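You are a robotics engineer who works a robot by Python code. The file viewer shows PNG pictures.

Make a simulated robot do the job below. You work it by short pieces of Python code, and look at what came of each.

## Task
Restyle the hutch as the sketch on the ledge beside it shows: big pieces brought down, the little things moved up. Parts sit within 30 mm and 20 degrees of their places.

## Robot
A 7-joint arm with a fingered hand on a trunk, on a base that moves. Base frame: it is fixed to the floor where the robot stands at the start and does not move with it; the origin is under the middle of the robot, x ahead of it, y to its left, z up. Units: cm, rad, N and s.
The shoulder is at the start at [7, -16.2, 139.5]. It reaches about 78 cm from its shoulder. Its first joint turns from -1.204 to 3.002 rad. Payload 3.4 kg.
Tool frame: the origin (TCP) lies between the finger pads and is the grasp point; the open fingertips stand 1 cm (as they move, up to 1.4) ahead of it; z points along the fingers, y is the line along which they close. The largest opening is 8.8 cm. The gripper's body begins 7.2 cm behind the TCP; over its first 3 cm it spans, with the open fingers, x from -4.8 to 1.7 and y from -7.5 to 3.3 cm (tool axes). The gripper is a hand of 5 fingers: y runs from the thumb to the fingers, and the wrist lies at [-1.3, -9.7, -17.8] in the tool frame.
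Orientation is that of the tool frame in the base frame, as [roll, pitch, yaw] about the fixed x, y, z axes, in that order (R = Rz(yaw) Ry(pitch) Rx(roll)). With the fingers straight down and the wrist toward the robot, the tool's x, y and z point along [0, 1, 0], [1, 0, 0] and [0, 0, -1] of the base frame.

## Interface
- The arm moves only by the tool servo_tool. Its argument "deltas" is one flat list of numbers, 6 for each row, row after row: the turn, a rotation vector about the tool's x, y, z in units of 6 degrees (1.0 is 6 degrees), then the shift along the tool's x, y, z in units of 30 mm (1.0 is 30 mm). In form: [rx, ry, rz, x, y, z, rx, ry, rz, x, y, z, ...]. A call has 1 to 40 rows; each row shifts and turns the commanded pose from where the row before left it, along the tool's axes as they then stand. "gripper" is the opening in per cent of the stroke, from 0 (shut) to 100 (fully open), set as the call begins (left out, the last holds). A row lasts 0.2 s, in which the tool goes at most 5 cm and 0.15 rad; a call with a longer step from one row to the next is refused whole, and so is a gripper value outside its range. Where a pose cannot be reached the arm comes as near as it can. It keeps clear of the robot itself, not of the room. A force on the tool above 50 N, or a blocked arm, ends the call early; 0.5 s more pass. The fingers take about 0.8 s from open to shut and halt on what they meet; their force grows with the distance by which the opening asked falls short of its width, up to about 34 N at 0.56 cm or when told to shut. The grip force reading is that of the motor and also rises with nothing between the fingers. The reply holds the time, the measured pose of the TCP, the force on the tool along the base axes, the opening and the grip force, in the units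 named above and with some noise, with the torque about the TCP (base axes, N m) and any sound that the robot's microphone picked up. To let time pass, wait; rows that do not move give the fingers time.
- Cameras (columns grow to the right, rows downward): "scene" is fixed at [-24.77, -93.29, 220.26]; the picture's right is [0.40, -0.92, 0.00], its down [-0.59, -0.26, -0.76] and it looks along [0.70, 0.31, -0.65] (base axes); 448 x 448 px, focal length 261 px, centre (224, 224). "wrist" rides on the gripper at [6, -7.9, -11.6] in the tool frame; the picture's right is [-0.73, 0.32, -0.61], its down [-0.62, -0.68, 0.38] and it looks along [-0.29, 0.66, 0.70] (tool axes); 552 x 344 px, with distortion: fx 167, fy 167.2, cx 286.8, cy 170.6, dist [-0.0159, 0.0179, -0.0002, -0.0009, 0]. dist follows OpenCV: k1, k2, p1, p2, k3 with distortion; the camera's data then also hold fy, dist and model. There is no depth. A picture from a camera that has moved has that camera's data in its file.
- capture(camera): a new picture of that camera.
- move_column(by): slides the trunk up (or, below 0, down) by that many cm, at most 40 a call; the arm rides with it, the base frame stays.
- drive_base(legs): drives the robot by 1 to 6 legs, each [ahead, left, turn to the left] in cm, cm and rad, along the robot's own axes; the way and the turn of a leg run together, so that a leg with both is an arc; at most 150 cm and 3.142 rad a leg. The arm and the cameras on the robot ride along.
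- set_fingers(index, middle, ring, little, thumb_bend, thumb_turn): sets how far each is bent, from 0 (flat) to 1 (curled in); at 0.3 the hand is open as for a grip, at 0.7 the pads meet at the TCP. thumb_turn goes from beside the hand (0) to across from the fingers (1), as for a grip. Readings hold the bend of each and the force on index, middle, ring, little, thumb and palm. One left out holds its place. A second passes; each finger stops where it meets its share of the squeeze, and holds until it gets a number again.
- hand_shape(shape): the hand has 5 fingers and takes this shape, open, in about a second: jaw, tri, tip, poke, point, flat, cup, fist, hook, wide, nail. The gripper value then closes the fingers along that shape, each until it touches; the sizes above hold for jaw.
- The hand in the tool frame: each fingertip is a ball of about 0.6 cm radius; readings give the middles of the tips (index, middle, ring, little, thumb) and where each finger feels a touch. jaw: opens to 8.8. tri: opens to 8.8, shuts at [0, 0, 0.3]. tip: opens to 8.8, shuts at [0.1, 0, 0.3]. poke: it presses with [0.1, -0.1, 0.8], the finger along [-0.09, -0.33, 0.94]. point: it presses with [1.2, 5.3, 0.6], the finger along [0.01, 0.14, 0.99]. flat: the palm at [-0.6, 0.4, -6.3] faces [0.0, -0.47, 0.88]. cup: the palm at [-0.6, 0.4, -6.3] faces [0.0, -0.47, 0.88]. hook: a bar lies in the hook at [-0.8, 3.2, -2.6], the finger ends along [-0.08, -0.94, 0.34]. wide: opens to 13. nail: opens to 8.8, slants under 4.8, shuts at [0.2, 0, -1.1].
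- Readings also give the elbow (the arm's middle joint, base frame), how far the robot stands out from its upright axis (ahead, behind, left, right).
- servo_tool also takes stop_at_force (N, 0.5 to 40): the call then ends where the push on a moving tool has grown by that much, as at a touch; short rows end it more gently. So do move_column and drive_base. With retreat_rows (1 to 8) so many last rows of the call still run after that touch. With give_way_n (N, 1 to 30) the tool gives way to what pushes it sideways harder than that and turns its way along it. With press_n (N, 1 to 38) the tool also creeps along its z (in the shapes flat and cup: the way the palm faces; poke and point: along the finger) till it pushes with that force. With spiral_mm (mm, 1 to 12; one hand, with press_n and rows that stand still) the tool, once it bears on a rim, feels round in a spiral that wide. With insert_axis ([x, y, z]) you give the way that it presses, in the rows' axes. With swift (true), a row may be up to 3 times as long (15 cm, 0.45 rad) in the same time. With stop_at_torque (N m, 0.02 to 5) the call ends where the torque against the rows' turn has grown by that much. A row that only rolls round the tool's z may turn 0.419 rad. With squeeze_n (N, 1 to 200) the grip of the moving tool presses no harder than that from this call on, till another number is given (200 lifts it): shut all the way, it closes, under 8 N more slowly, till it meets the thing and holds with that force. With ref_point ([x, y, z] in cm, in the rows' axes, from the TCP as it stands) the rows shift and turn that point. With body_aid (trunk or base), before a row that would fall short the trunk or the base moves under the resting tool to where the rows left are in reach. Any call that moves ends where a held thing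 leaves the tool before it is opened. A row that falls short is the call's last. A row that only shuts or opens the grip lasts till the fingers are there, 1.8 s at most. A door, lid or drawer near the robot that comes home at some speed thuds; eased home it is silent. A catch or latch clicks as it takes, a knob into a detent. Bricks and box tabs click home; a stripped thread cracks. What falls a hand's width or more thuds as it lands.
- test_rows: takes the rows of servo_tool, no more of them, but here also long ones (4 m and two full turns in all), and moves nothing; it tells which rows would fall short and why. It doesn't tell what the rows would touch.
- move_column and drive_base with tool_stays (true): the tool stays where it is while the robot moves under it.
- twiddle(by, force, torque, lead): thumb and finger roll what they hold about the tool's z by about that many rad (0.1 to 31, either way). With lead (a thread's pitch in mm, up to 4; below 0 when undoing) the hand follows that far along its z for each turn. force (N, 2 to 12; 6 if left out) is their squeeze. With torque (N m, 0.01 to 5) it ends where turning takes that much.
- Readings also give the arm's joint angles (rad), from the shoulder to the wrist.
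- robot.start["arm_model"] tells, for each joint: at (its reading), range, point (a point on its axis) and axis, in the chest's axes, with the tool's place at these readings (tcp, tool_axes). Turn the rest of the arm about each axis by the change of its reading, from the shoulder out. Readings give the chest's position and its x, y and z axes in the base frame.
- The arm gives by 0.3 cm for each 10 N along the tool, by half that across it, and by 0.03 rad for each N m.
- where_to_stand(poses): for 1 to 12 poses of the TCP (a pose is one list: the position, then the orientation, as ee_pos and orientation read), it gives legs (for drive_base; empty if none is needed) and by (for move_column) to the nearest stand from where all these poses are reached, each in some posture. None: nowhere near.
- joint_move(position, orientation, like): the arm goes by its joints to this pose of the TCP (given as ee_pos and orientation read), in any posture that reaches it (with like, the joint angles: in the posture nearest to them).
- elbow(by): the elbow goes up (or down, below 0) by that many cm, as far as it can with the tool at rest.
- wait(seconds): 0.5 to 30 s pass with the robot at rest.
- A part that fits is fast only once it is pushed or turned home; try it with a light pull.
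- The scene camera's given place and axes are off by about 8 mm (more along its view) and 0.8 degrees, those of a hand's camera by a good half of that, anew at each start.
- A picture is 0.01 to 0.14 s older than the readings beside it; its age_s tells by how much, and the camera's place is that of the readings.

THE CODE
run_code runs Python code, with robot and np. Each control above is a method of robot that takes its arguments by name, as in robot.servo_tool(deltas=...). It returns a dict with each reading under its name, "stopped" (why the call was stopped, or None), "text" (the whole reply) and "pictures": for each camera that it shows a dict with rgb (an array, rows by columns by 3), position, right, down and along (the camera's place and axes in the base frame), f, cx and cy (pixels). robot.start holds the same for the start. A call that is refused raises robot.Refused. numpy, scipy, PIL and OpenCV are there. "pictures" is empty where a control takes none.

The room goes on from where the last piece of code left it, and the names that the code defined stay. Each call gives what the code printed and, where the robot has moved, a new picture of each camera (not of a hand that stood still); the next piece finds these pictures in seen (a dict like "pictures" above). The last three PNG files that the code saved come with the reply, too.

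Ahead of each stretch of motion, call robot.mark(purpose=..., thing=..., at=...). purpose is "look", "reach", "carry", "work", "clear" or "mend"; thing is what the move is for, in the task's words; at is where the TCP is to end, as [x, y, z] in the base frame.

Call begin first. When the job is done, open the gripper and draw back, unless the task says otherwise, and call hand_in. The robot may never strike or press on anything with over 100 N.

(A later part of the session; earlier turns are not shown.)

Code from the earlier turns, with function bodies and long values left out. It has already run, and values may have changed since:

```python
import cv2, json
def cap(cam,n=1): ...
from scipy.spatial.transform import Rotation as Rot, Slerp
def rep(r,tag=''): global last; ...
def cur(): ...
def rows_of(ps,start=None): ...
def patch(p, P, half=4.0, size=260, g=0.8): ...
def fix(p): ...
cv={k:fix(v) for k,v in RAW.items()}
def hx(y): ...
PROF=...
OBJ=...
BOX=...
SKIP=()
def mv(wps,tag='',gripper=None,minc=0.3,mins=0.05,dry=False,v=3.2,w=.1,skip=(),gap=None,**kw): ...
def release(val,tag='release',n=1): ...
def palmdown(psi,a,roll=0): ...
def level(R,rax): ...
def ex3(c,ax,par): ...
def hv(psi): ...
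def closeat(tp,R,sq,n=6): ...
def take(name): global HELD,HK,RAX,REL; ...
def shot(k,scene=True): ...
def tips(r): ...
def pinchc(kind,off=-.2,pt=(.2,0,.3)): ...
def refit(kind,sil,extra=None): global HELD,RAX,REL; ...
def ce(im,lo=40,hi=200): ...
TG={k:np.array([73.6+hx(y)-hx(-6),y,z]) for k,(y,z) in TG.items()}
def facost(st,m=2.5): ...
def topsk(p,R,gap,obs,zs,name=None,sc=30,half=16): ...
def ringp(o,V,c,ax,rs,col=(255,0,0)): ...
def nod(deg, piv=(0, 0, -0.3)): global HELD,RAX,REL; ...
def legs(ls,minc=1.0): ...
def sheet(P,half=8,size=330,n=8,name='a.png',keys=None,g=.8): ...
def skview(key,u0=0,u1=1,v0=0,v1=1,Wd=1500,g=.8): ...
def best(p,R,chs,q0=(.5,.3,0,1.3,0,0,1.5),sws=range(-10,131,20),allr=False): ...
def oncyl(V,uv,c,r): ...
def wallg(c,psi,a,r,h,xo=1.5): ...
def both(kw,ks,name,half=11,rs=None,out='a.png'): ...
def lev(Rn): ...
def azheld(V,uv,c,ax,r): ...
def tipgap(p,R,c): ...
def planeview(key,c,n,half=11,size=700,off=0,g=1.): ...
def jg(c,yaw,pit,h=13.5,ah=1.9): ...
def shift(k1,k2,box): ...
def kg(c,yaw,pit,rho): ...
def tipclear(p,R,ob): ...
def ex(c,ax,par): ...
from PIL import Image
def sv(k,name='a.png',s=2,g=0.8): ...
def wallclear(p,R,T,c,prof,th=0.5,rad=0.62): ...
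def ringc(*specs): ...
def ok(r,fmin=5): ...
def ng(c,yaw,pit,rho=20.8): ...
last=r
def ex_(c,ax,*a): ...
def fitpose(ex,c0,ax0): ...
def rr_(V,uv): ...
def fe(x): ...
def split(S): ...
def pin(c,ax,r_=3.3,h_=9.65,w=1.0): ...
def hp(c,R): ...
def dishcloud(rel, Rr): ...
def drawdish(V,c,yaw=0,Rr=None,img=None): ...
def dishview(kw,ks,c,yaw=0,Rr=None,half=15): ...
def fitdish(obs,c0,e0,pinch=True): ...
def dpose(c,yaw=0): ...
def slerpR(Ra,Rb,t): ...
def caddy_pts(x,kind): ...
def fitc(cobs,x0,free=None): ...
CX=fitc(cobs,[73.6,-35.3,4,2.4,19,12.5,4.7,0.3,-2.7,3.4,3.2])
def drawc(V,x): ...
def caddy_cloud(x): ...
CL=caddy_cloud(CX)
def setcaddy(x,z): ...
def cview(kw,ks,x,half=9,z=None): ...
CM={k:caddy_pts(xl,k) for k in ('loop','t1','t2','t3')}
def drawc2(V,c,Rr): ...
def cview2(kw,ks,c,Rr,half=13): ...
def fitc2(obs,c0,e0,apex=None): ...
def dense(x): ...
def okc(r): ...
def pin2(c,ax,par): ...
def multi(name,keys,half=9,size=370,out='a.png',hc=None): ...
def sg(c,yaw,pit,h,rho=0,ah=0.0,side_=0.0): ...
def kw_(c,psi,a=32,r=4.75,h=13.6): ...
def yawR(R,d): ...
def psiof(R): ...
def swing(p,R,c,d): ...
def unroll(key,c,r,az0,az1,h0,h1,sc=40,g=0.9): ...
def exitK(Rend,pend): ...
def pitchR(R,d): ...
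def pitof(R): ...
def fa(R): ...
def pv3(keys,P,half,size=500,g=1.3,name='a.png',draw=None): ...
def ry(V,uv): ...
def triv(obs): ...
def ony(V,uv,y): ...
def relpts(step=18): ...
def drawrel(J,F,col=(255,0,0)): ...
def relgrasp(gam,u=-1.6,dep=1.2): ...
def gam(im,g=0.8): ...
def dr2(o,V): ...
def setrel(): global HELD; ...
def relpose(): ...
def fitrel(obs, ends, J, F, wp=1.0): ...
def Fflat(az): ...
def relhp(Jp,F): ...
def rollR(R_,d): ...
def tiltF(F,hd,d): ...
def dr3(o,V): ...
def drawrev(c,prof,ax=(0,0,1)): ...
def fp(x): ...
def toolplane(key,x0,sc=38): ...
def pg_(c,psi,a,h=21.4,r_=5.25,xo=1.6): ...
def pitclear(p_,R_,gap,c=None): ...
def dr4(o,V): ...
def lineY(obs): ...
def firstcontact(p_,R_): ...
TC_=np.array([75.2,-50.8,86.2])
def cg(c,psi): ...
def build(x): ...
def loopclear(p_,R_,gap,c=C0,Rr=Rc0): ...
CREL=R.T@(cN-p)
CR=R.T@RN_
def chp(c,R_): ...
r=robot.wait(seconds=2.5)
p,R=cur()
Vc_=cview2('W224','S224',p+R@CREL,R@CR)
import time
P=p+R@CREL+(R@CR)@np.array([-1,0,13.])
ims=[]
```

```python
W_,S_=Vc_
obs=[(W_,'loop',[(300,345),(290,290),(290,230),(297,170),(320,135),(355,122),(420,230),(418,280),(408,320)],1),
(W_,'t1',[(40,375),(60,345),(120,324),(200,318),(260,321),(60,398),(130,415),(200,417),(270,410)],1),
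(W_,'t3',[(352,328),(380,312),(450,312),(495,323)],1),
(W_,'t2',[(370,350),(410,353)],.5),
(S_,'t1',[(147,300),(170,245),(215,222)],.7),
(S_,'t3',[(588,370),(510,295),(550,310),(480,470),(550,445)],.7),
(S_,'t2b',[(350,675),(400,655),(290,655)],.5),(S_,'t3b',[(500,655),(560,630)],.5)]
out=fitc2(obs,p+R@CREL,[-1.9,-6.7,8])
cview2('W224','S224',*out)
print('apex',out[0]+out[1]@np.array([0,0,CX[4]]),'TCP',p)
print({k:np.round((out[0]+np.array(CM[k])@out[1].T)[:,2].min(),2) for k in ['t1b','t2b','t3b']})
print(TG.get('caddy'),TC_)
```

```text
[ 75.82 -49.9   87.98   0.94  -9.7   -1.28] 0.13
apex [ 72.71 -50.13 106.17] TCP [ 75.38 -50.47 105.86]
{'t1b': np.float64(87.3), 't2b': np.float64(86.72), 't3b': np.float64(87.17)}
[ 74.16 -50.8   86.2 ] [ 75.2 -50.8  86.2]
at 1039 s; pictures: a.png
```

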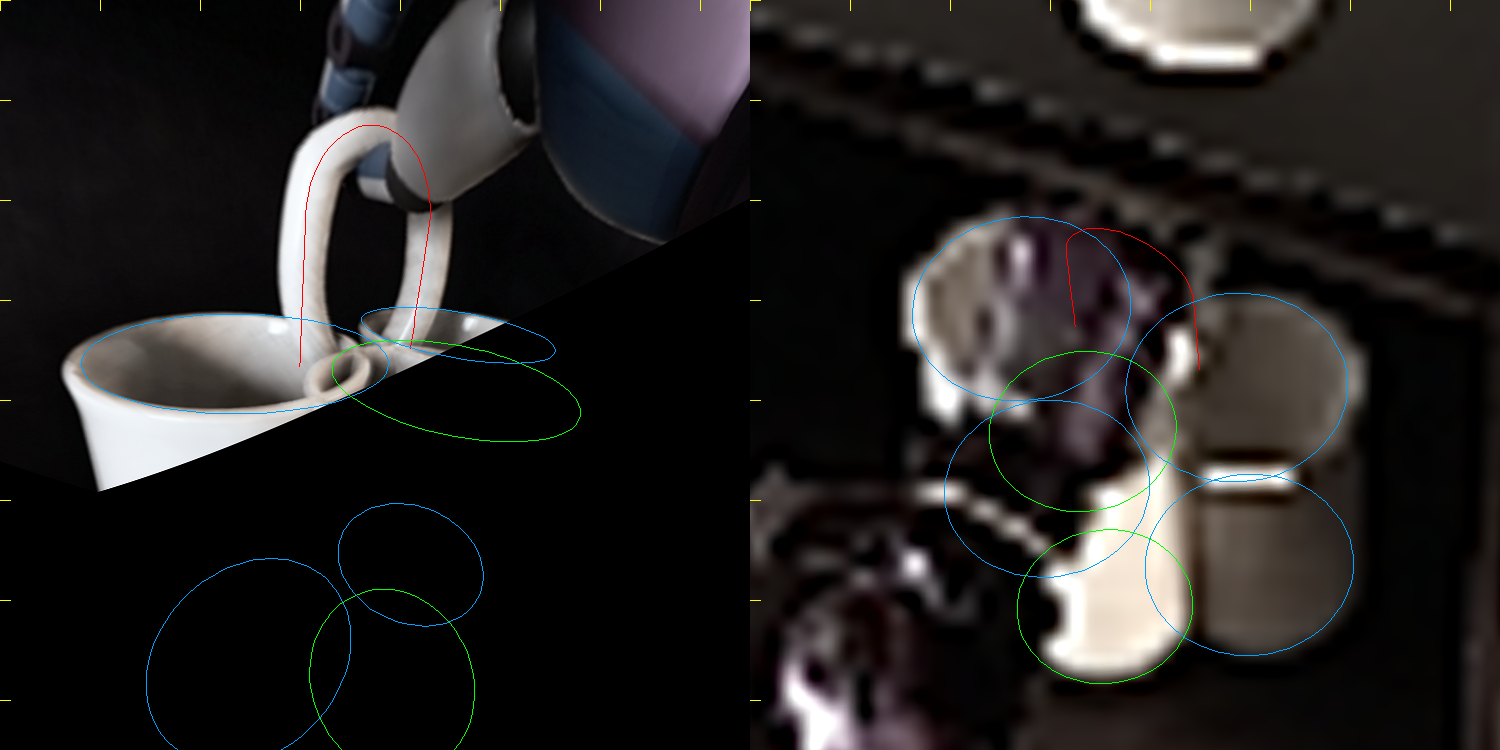

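```python
CREL=R.T@(out[0]-p); CR=R.T@out[1]; HELD=CREL+CL@CR.T
robot.mark(purpose='carry',thing='utensil caddy',at=[77.6,-51.0,104.2])
p,R=cur()
ps=[]
for i in range(1,7):
    s=0.5-0.5*np.cos(np.pi*i/6)
    ps.append((p+np.array([-0.6,-0.6,0])*s+np.array([0,0,-0.05*i]),R))
q=ps[-1][0]
for i in range(1,11): ps.append((q+np.array([0,0,-0.13*i]),R))
r=rep(robot.servo_tool(deltas=rows_of(ps),stop_at_force=1.8),'touch')
print(r['text'])
```

```text
touch t 1042.4 pos [74.54, -50.89, 105.0] F [2.0, 0.4, 2.3] M [0.02, 0.04, 0.01] gap 0.0 ff [5.3, 0.1, 0.0, 0.0, 2.2, 0.1] q [0.986, 0.457, -0.939, 1.234, -1.126, -0.71, 1.906] elb [31.55, -62.08, 98.18] base [-0.42, -34.0, -0.002] chz 112.67 STOP stopped in row 14: the force on the tool changed by as much as was asked; the commanded pose now lies on the row's line, as far along as the tool got
clock: 1042.4
ee_pos: [74.54, -50.89, 105.0]
orientation: [1.796, -0.002, 1.472]
force: [2.0, 0.4, 2.3]
moment: [0.02, 0.04, 0.01]
finger_gap: 0.0
gripper_force: 10.3
shape: jaw
bend: [0.69, 0.72, 0.72, 0.72, 0.72, 1.0]
finger forces: [5.3, 0.1, 0.0, 0.0, 2.2, 0.1]
fingertips: [[0.57, 0.33, 0.36], [-0.91, 0.14, 0.31], [-2.41, -0.19, 0.1], [-3.58, 0.07, -1.0], [-0.09, -0.21, 0.12]]
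touch: [[0.6, 0.4, -1.63], -, -, -, [0.15, -0.72, -1.86]]
joint angles: [0.986, 0.457, -0.939, 1.234, -1.126, -0.71, 1.906]
elbow: [31.55, -62.08, 98.18]
joints allow a turn about the tool's z of: [5.411, -5.236]
trunk travel left (down, up): [-61.3, 32.7]
robot x, y, heading: [-0.42, -34.0, -0.002]
stands out: [76.0, 26.1, 26.1, 35.6]
chest position: [0.06, -34.59, 112.67]
chest axes: [[1.0, -0.0027, -0.0011], [0.0027, 1.0, 0.0014], [0.0011, -0.0014, 1.0]]
stopped in row 14: the force on the tool changed by as much as was asked; the commanded pose now lies on the row's line, as far along as the tool got
at 1042 s; pictures: scene, wrist
```

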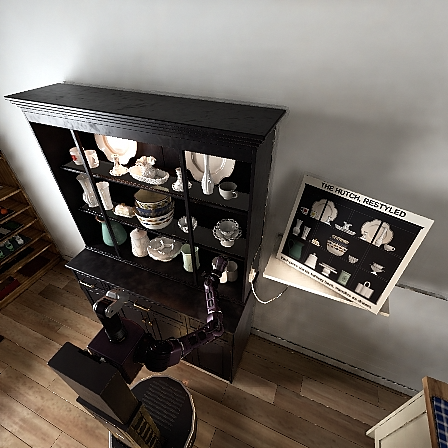

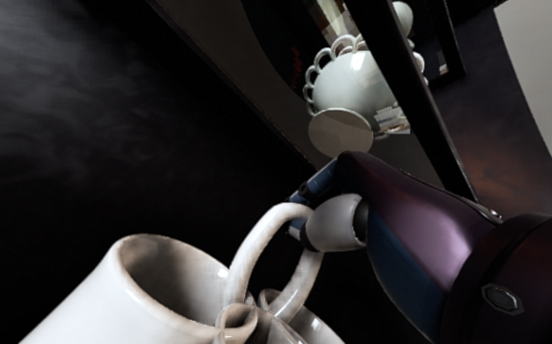

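```python
shot(225)
p,R=cur()
Vc_=cview2('W225','S225',p+R@CREL+np.array([0,0,0.3]),R@CR)
print(p+R@CREL)
```

```text
[ 74.9  -50.31  87.12]
at 1042 s; pictures: a.png
```

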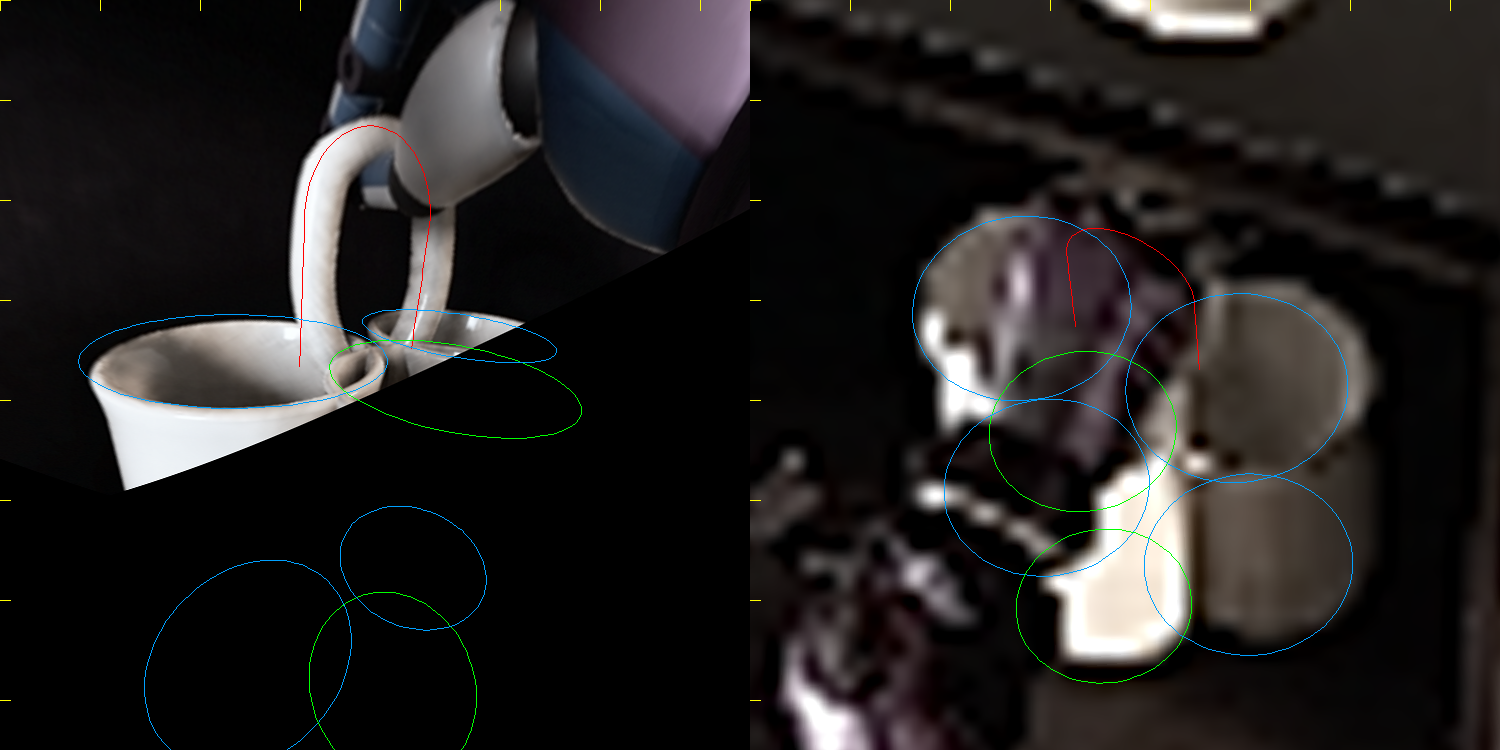

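```python
W_,S_=Vc_
obs=[(W_,'loop',[(316,320),(311,280),(311,230),(316,180),(338,146),(370,133),(433,230),(431,280),(421,325)],1),
(W_,'t1',[(96,378),(115,350),(170,332),(240,325),(290,326),(112,395),(170,409),(240,412),(300,406)],1),
(W_,'t3',[(372,328),(400,316),(460,315),(515,325)],1),
(W_,'t2',[(400,346),(440,350)],.5),
(S_,'t1',[(172,300),(195,235),(240,215)],.7),
(S_,'t3',[(612,365),(520,285),(570,295),(450,462),(590,425)],.7),
(S_,'t2b',[(360,660),(415,640),(318,650)],.5),(S_,'t3b',[(520,640),(580,620)],.5)]
out=fitc2(obs,p+R@CREL,[0,-9,0])
c_,R_=out
cview2('W225','S225',*out)
print('apex',c_+R_@np.array([0,0,CX[4]]),'TCP',p)
for k in ['t1b','t2b','t3b']:
    Q=c_+np.array(CM[k])@R_.T; print(k,Q[Q[:,2].argmin()])
```

```text
[ 75.57 -50.76  87.32   0.33 -11.09  -0.99] 0.21
apex [ 72.02 -50.81 105.43] TCP [ 74.54 -50.89 105.  ]
t1b [ 71.33 -46.71  86.5 ]
t2b [ 68.25 -50.74  85.88]
t3b [ 71.19 -54.91  86.45]
at 1042 s; pictures: a.png
```

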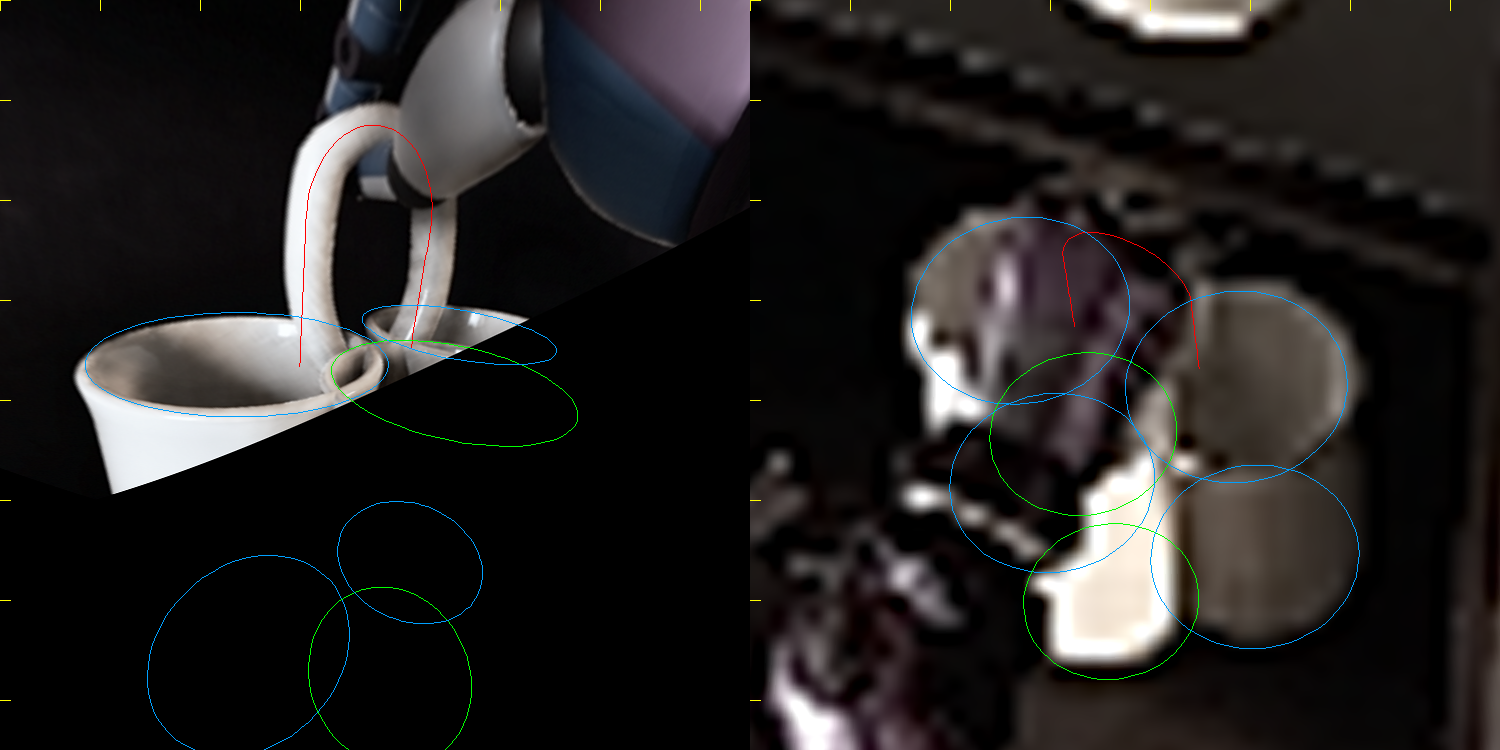

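```python
p,R=cur()
def arc(t):
    t=np.radians(t);return np.array([7.47*np.cos(t)-18.46*np.sin(t),0,7.47*np.sin(t)+18.46*np.cos(t)])
ps=[]
n=12
for i in range(1,n+1):
    s=0.5-0.5*np.cos(np.pi*i/n)
    d=arc(9.5*(1-s))-arc(9.5)
    ps.append((p+d+np.array([0,0,0.2*min(1,i/3)]),R))
print(ps[-1][0])
robot.mark(purpose='carry',thing='utensil caddy',at=[float(v) for v in ps[-1][0]])
r=rep(robot.servo_tool(deltas=rows_of(ps),stop_at_force=7),'follow')
print(r['text'])
shot(226)
p,R=cur()
Vc_=cview2('W226','S226',np.array([75.6,-50.8,86.2]),np.eye(3))
```

```text
[ 77.69 -50.89 104.22]
follow t 1045.2 pos [77.66, -50.87, 104.1] F [0.4, -0.6, 0.3] M [0.01, -0.04, -0.01] gap 0.0 ff [0.6, 0.0, 0.1, 0.0, 1.4, 0.0] q [1.058, 0.361, -0.97, 0.974, -1.297, -0.66, 2.124] elb [33.66, -59.18, 99.18] base [-0.42, -34.0, -0.002] chz 112.67  
clock: 1045.2
ee_pos: [77.66, -50.87, 104.1]
orientation: [1.795, -0.002, 1.476]
force: [0.4, -0.6, 0.3]
moment: [0.01, -0.04, -0.01]
finger_gap: 0.0
gripper_force: 9.0
shape: jaw
bend: [0.71, 0.72, 0.72, 0.72, 0.72, 1.0]
finger forces: [0.6, 0.0, 0.1, 0.0, 1.4, 0.0]
fingertips: [[0.53, 0.21, 0.28], [-0.96, -0.05, 0.37], [-2.41, -0.19, 0.1], [-3.58, 0.07, -1.0], [-0.16, 0.02, 0.12]]
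touch: [[0.38, 0.48, -1.88], -, -, -, [0.06, -0.6, -1.91]]
joint angles: [1.058, 0.361, -0.97, 0.974, -1.297, -0.66, 2.124]
elbow: [33.66, -59.18, 99.18]
joints allow a turn about the tool's z of: [5.236, -1.92]
trunk travel left (down, up): [-61.3, 32.7]
robot x, y, heading: [-0.42, -34.0, -0.002]
stands out: [79.1, 26.1, 26.1, 32.6]
chest position: [0.08, -34.6, 112.67]
chest axes: [[1.0, -0.0028, -0.0013], [0.0028, 1.0, 0.0015], [0.0013, -0.0015, 1.0]]
at 1045 s; pictures: scene, wrist, a.png
```

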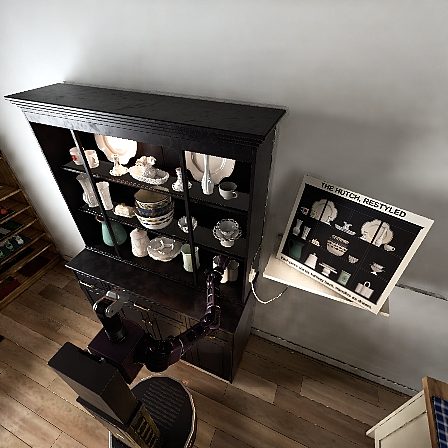

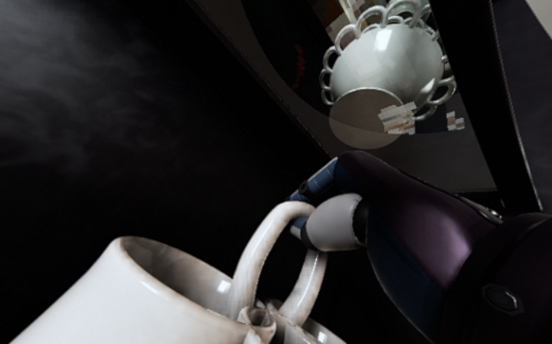

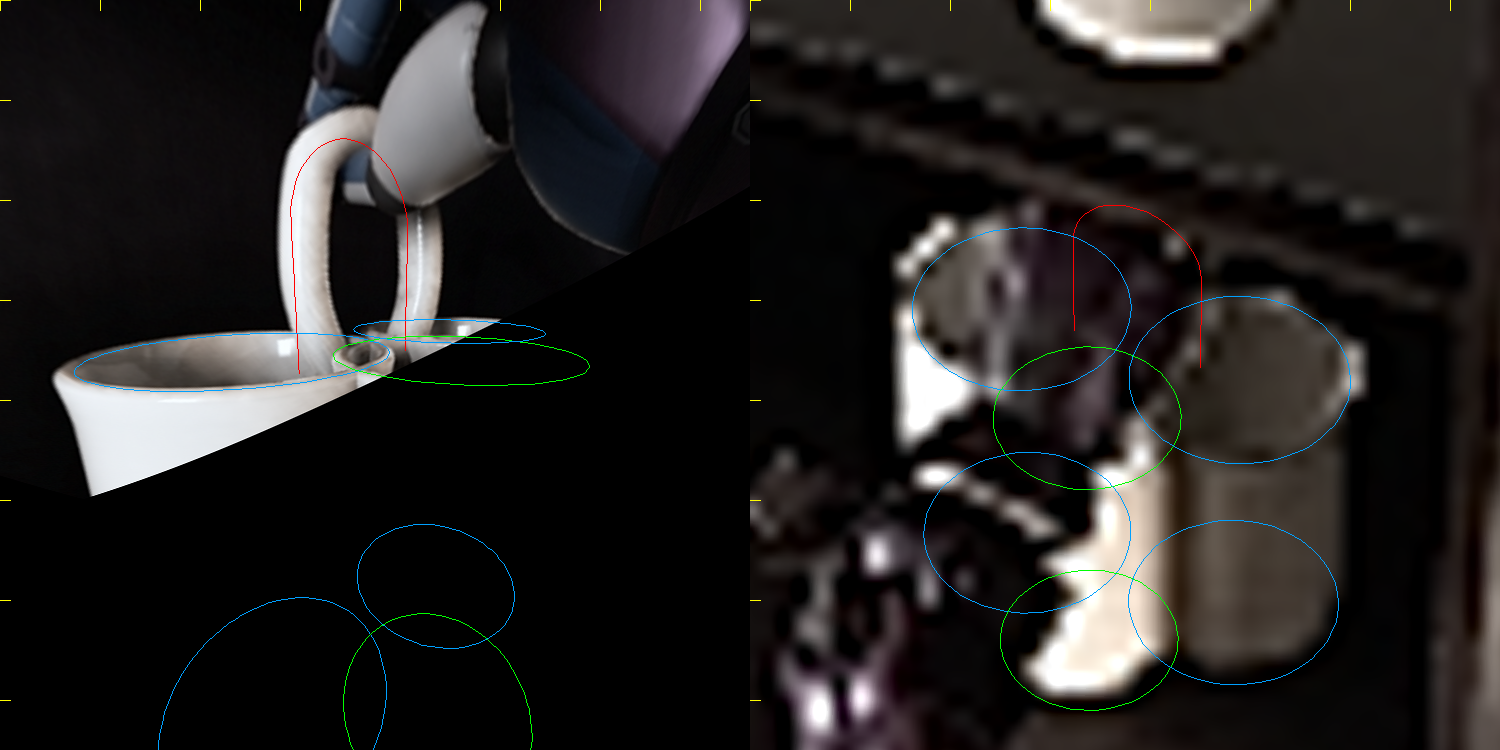

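```python
c_=np.array([75.6,-50.7,86.3])
setcaddy([75.6,-50.7,0]+list(CX[3:]),86.2)
HELD=None
p,R=cur()
for g in [0.5,2,3,4.4,5.5]:
    print(g,loopclear(p,R,g,c_,np.eye(3)))
for d in [1,2,3,4,6]:
    print(d,loopclear(p-d*hv(-5.5),R,4.4,c_,np.eye(3)))
print(SKIP)
print({k:v for k,v in BOX.items()})
```

```text
0.5 {'fing': 0.69, 'thumb': 0.82, 'palm': 3.06, 'wrist': 6.42, 'cam': 9.43}
2 {'fing': 1.08, 'thumb': 0.9, 'palm': 3.06, 'wrist': 6.42, 'cam': 9.43}
3 {'fing': 1.4, 'thumb': 0.92, 'palm': 3.06, 'wrist': 6.42, 'cam': 9.43}
4.4 {'fing': 1.9, 'thumb': 0.91, 'palm': 3.06, 'wrist': 6.42, 'cam': 9.43}
5.5 {'fing': 2.2, 'thumb': 0.92, 'palm': 3.06, 'wrist': 6.42, 'cam': 9.43}
1 {'fing': 1.48, 'thumb': 0.99, 'palm': 3.92, 'wrist': 7.41, 'cam': 10.37}
2 {'fing': 0.97, 'thumb': 1.05, 'palm': 4.81, 'wrist': 8.41, 'cam': 11.31}
3 {'fing': 0.74, 'thumb': 1.3, 'palm': 5.73, 'wrist': 9.4, 'cam': 12.27}
4 {'fing': 0.96, 'thumb': 1.87, 'palm': 6.66, 'wrist': 10.36, 'cam': 13.23}
6 {'fing': 2.31, 'thumb': 3.45, 'palm': 8.57, 'wrist': 12.31, 'cam': 15.17}
()
{'postL': (59.9, 61.9, 22.2, 24.2, 80, 176), 'postR': (59.4, 61.7, -37.4, -35.5, 80, 176), 'sideL': (59.2, 92, 53, 55, 80, 190), 'sideR': (59.2, 92, -68.2, -65.9, 80, 190), 'back': (87.5, 95, -70, 55, 0, 200), 'floor': (58.5, 92, -68, 54, 70, 86.4), 'counter': (41, 92, -70, 55, 0, 83.9), 'mid': (64.4, 92, -66, 54, 116.0, 116.8), 'top': (64.8, 92, -66, 53, 147.0, 147.9), 'head': (59.8, 62.6, -68, 54, 174.3, 190), 'ceil': (59.2, 92, -68, 54, 177.5, 190), 'crown': (53, 92, -73, 59, 182, 190), 'platL': (81.3, 88, 7, 40, 147.6, 175), 'platR': (81.3, 88, -52, -20, 147.6, 175), 'butter': (68.5, 77, 10.5, 27.5, 117.2, 120.2), 'ledge': (55, 90, -135, -76, 116, 122), 'sketch': (57, 90, -135, -80, 122, 165), 'dish': (68.2, 79, -18.8, 6.2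, 147.9, 151.9), 'toprail': (64.8, 67.3, -66, 53, 146.3, 147.9), 'midrail': (64.4, 67.2, -66, 54, 115.2, 116.8), 'phandle': (70.5, 74.5, 42, 50, 94.5, 110), 'chandle': (74.6, 76.6, -53.800000000000004, -47.6, 98.2, 105.4)}
at 1045 s; pictures: none, as the robot has not moved
```

```python
robot.mark(purpose='clear',thing='utensil caddy',at=[52,-48.5,106])
p,R=cur()
h=hv(-5.5)
wps=[(p-6.5*h+[0,0,0.2],R,1.6),(p-14*h+[0,0,0.8],R,3.0),(np.array([52,-48.5,106.]),R,3.2)]
mv(wps,'dry',gap=5,dry=True,skip=('chandle',))
```

```text
clear(13 rows): [(1.3, 'o:t2', 'wrist', 0)]
  joints 0.19 {'lim': 0.19, 'j': 4.0, 'sig': 5.34, 'j2': 0.78, 'j6': -0.66, 'j4': 0.97, 'step': 0.14} step 0.14
sim: margin [1.73 0.76 1.6  0.19 1.57 0.2  0.88] step 0.14 J2max 0.78 J6 -0.66 J4min 0.97 err 0.01 sw 62 forearm (7.5, 'floor') (5.6, 't2') 
   end [ 0.58  0.78 -0.92  2.32 -0.93 -1.22  1.38]
at 1045 s; pictures: none, as the robot has not moved
```

```python
r=release(56)
print(r['finger forces'],r['force'],r['finger_gap'])
assert np.linalg.norm(r['force'])<2.5
r=mv(wps,'out',gap=5,skip=('chandle',),mins=0.0)
shot(227)
```

```text
release t 1046.6 pos [77.68, -50.85, 104.1] F [0.7, 0.2, 0.1] M [0.0, 0.01, 0.0] gap 4.99 ff [0.1, 0.0, 0.0, 0.0, 0.0, 0.0] q [1.058, 0.361, -0.97, 0.974, -1.295, -0.66, 2.122] elb [33.66, -59.39, 99.57] base [-0.42, -34.0, -0.002] chz 112.66  
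[0.1, 0.0, 0.0, 0.0, 0.0, 0.0] [0.7, 0.2, 0.1] 4.99
clear(13 rows): [(1.3, 'o:t2', 'wrist', 0)]
  joints 0.19 {'lim': 0.19, 'j': 4.0, 'sig': 5.34, 'j2': 0.78, 'j6': -0.66, 'j4': 0.97, 'step': 0.14} step 0.14
out t 1050.3 pos [52.23, -48.33, 106.25] F [0.5, -0.1, -0.7] M [0.0, 0.01, 0.01] gap 4.99 ff [0.0, 0.1, 0.0, 0.0, 0.0, 0.0] q [0.557, 0.745, -0.869, 2.313, -0.922, -1.18, 1.34] elb [21.08, -70.02, 92.77] base [-0.42, -34.0, -0.002] chz 112.71
at 1050 s; pictures: scene, wrist
```

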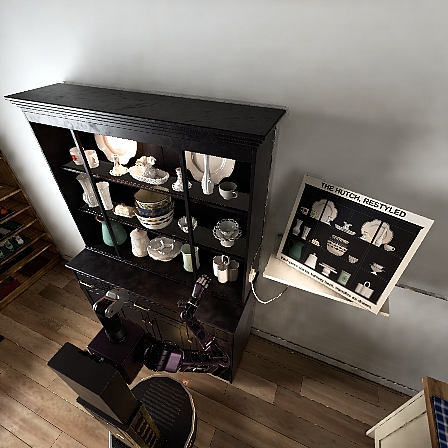

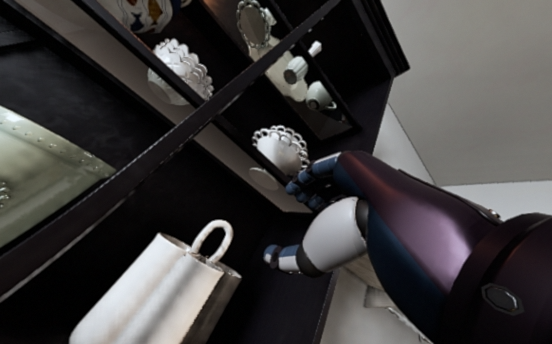

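```python
Vc_=cview2('W227','S227',np.array([75.6,-50.7,86.2]),np.eye(3))
sk=skview('WK')
Image.fromarray(np.ascontiguousarray(sk).astype(np.uint8)).save('b.png')
print({k:np.round(v,1).tolist() for k,v in TG.items()})
print({k:(v[0],)+tuple(np.round(v[1:],1).tolist()) for k,v in OBJ.items()})
V=patch(cv['S227'],[70,-8,128],half=75,size=1200)
Image.fromarray(np.ascontiguousarray(V['rgb']).astype(np.uint8)).save('c.png')
```

```text
{'red': [73.0, 43.5, 147.9], 'yel': [73.1, 33.8, 147.9], 'c1': [73.4, 14.0, 147.9], 'dish': [73.6, -6.5, 147.9], 'c2': [73.9, -26.6, 147.9], 'bud': [74.0, -41.8, 147.9], 'bulb': [73.0, 45.3, 116.8], 'flared': [73.1, 33.4, 116.8], 'bowl': [73.9, -27.0, 116.8], 'compote': [74.2, -51.5, 116.8], 'pitcher': [73.1, 36.2, 86.2], 'jar': [73.4, 13.4, 86.2], 'stand': [73.6, -7.2, 86.2], 'crock': [73.9, -27.4, 86.2], 'caddy': [74.2, -50.8, 86.2]}
{'cup': ('cup', 74.2, -52.0, 147.6), 'bowls': ('bowls', 73.5, -5.8, 116.8), 'butter': ('butter', 72.8, 19.1, 116.8), 'c1': ('candle', 73.5, 14.6, 147.9), 'stand': ('stand', 72.7, -7.4, 86.2), 'red': ('mug', 73.0, 43.4, 147.8), 'compote': ('compote', 74.2, -52.0, 116.8), 'yel': ('mug', 73.1, 33.6, 147.8), 'sherbet': ('sherbet', 74.1, -52.0, 121.0), 'jar': ('jarb', 72.8, 12.8, 86.2), 'lid': ('lid', 72.8, 12.8, 101.3), 'epv': ('epv', 73.7, -6.1, 147.9), 'c2': ('candle', 73.7, -26.5, 147.8), 'crock': ('crock', 73.1, -27.0, 86.2), 'bud': ('bud', 73.9, -41.6, 147.8), 'bowl': ('bowl', 74.2, -27.1, 116.8), 'relish': ('relflat', 72.9, -7.4, 97.4), 'pitcher': ('pitcher', 72.2, 35.9, 86.2), 'bulb': ('bulb', 72.8, 45.2, 116.8), 'flared': ('flared', 73.2, 33.5, 116.8), 't1': ('tubeb', 75.0, -46.5, 86.2), 't3': ('tubeb', 75.0, -54.9, 86.2), 't2': ('tubes', 71.3, -50.7, 86.2)}
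at 1050 s; pictures: a.png, b.png, c.png
```

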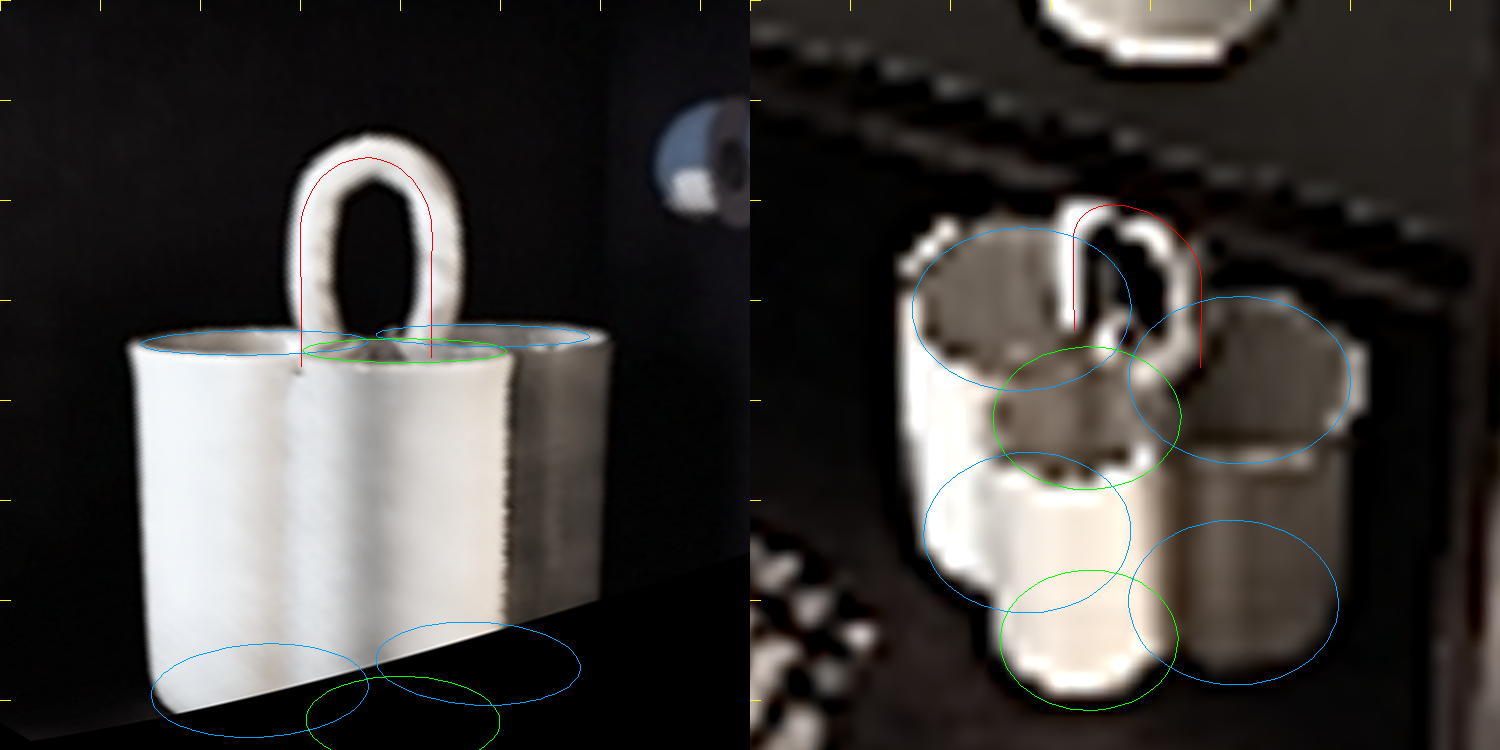

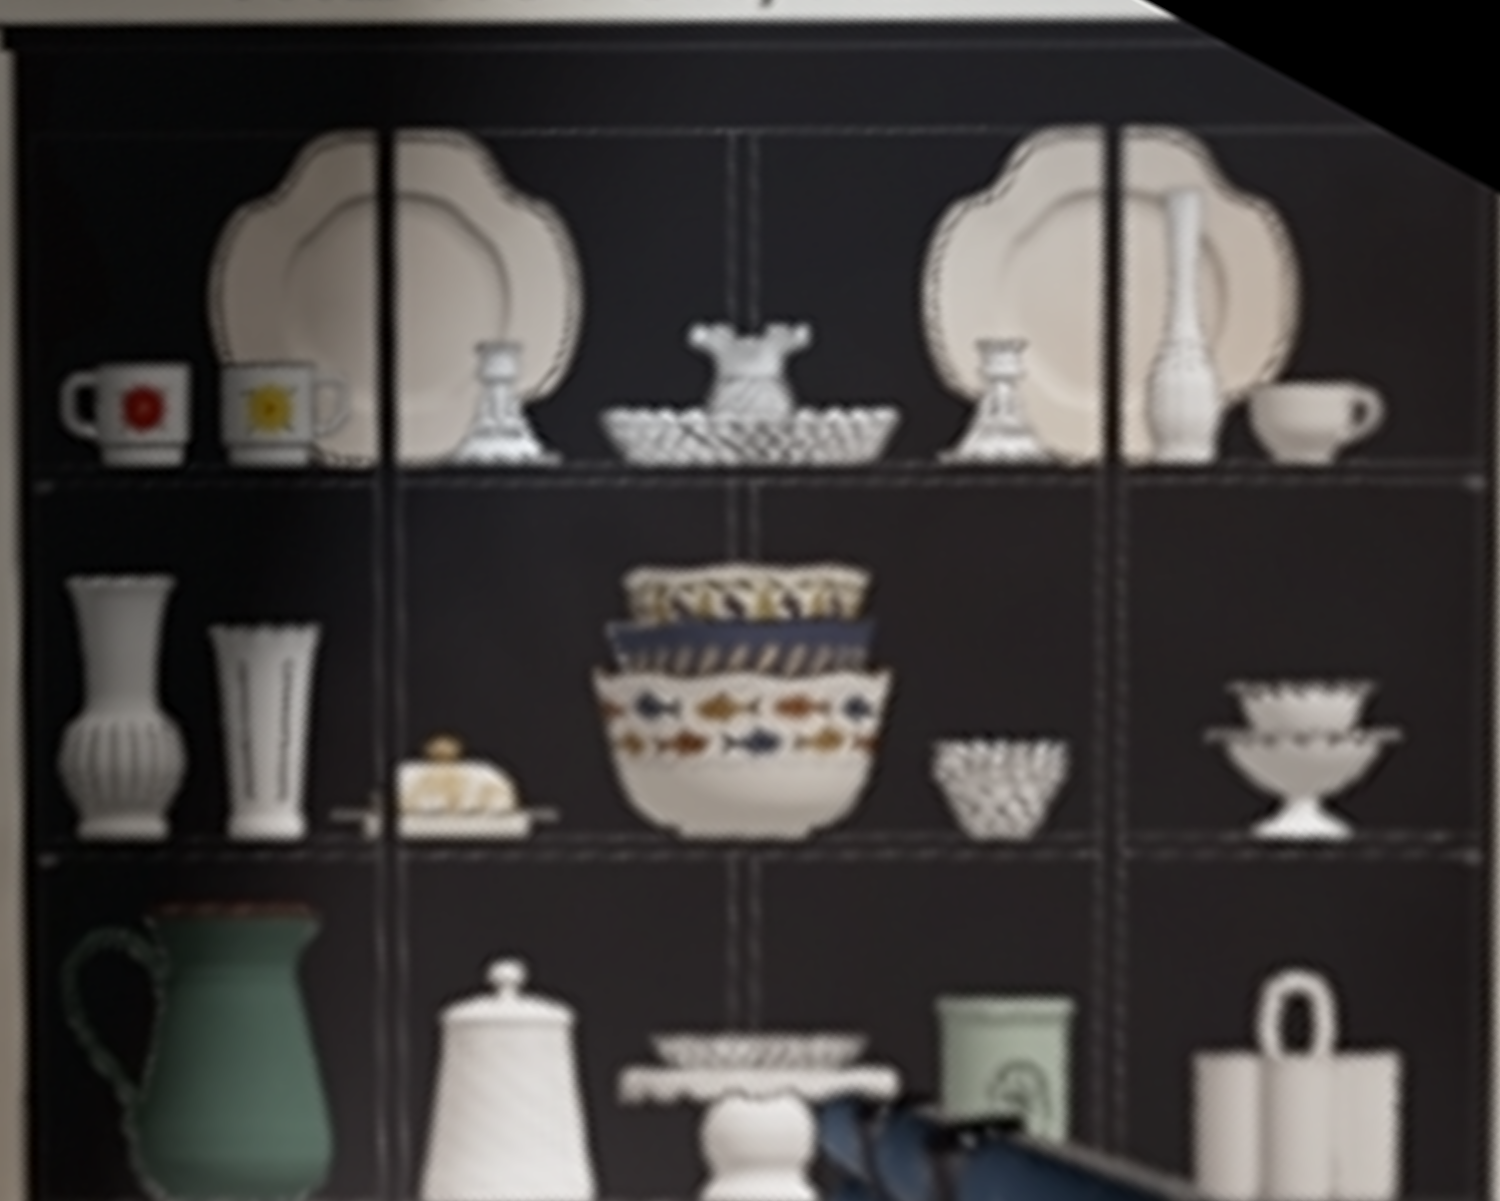

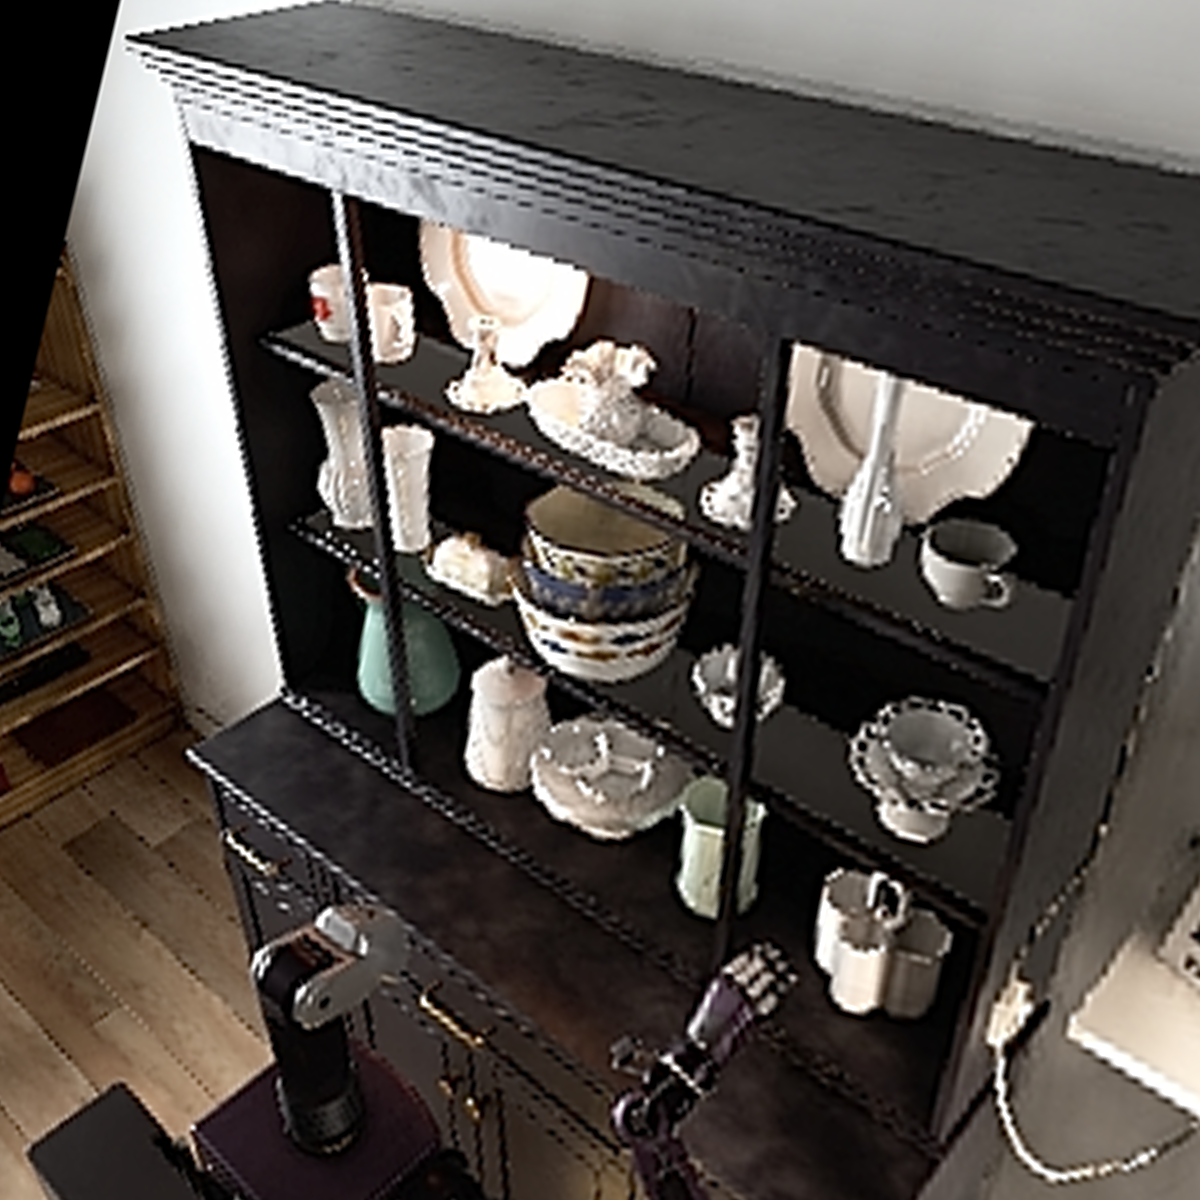

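```python
S=cv['S227']
tiles=[]
kinds={'red':'mug','yel':'mug','c1':'candle','dish':'epv','c2':'candle','bud':'bud','bulb':'bulb','flared':'flared','bowl':'bowl','compote':'compote','pitcher':'pitcher','jar':'jarb','stand':'stand','crock':'crock'}
name={'dish':'epv'}
for k in kinds:
    o=OBJ[name.get(k,k)]
    print(k,'measured',np.round(o[1:3],1),'target',np.round(TG[k][:2],1),'off cm',np.round(np.linalg.norm(np.array(o[1:3])-TG[k][:2]),1))
V=patch(S,[70,-103,140],half=32,size=1100)
Image.fromarray(np.ascontiguousarray(V['rgb']).astype(np.uint8)).save('b.png')
p,R=cur()
for wp in [(np.array([45,-46,110.]),R),(np.array([45,-44,112.]),palmdown(5,77)),(np.array([44,-42,110.]),palmdown(12,77))]:
    mv([wp],'dry',gap=8.8,dry=True)
```

```text
red measured [73.  43.4] target [73.  43.5] off cm 0.1
yel measured [73.1 33.6] target [73.1 33.8] off cm 0.2
c1 measured [73.5 14.6] target [73.4 14. ] off cm 0.6
dish measured [73.7 -6.1] target [73.6 -6.5] off cm 0.4
c2 measured [ 73.7 -26.5] target [ 73.9 -26.6] off cm 0.2
bud measured [ 73.9 -41.6] target [ 74.  -41.8] off cm 0.3
bulb measured [72.8 45.2] target [73.  45.3] off cm 0.2
flared measured [73.2 33.5] target [73.1 33.4] off cm 0.1
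bowl measured [ 74.2 -27.1] target [ 73.9 -27. ] off cm 0.4
compote measured [ 74.2 -52. ] target [ 74.2 -51.5] off cm 0.5
pitcher measured [72.2 35.9] target [73.1 36.2] off cm 0.9
jar measured [72.8 12.8] target [73.4 13.4] off cm 0.8
stand measured [72.7 -7.4] target [73.6 -7.2] off cm 0.9
crock measured [ 73.1 -27. ] target [ 73.9 -27.4] off cm 0.9
clear(5 rows): []
  joints -0.1 {'lim': -0.1, 'j': 4.0, 'sig': 9.41, 'j2': 0.75, 'j6': -1.18, 'j4': 2.31, 'step': 0.1} step 0.1
sim: margin [1.66 1.01 1.68 0.04 1.86 0.13 1.66] step 0.08 J2max 0.75 J6 -1.18 J4min 2.31 err 2.95 sw 50 forearm (14.9, 'counter') (31.5, 't2') 
   end [ 0.5   0.61 -0.87  2.47 -1.   -1.27  1.12]
clear(5 rows): []
  joints -0.13 {'lim': -0.13, 'j': 4.0, 'sig': 8.63, 'j2': 0.77, 'j6': -1.18, 'j4': 2.31, 'step': 0.1} step 0.1
sim: margin [1.71 1.15 1.55 0.04 1.94 0.17 1.66] step 0.09 J2max 0.79 J6 -1.18 J4min 2.31 err 3.71 sw 64 forearm (15.1, 'counter') (31.6, 't2') 
   end [ 0.72  0.77 -1.01  2.48 -0.84 -1.23  1.32]
clear(6 rows): []
  joints -0.12 {'lim': -0.12, 'j': 4.0, 'sig': 8.24, 'j2': 0.8, 'j6': -1.16, 'j4': 2.31, 'step': 0.09} step 0.09
sim: margin [1.7  1.15 1.46 0.03 1.94 0.23 1.53] step 0.14 J2max 0.84 J6 -1.14 J4min 2.31 err 3.23 sw 68 forearm (14.8, 'counter') (31.4, 't2') 
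   end [ 0.71  0.84 -1.1   2.49 -0.92 -1.14  1.47]
at 1050 s; pictures: b.png
```

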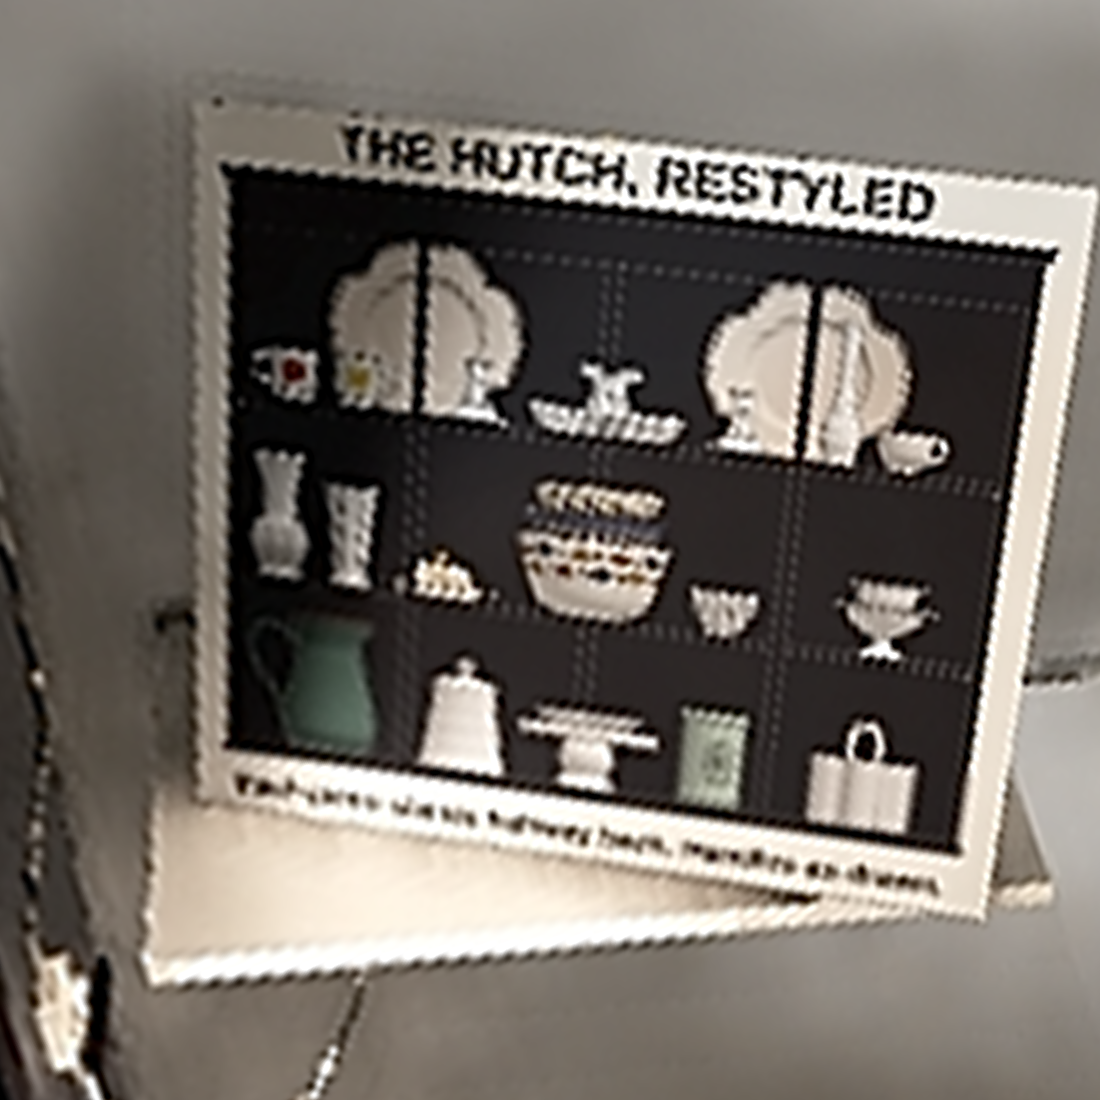

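```python
tiles=[]
for n_ in ['red','yel','c1','epv','c2','bud','cup','bulb','flared','butter','bowls','bowl','compote','pitcher','jar','stand','relish','crock']:
    ob=OBJ[n_];H=PROF[ob[0]][-1][0]
    V=patch(S,np.array(ob[1:4],float)+[0,0,H/2],half=15,size=250)
    a=np.ascontiguousarray(V['rgb']).astype(np.uint8).copy()
    drawrev(np.array(ob[1:4],float),PROF[ob[0]])(a,V)
    cv2.putText(a,n_,(5,15),0,0.5,(0,255,255),1);tiles.append(a)
Image.fromarray(np.vstack([np.hstack(tiles[i:i+6]) for i in range(0,18,6)])).save('a.png')
xs=[]
for k,v in cv.items():
    if k.startswith('W'): xs.append((round(float(v['position'][0]),1),k))
print(sorted(xs)[:5])
```

```text
[(23.7, 'W0'), (24.2, 'W1'), (24.8, 'W48'), (29.2, 'W2'), (29.3, 'W3')]
at 1050 s; pictures: a.png
```

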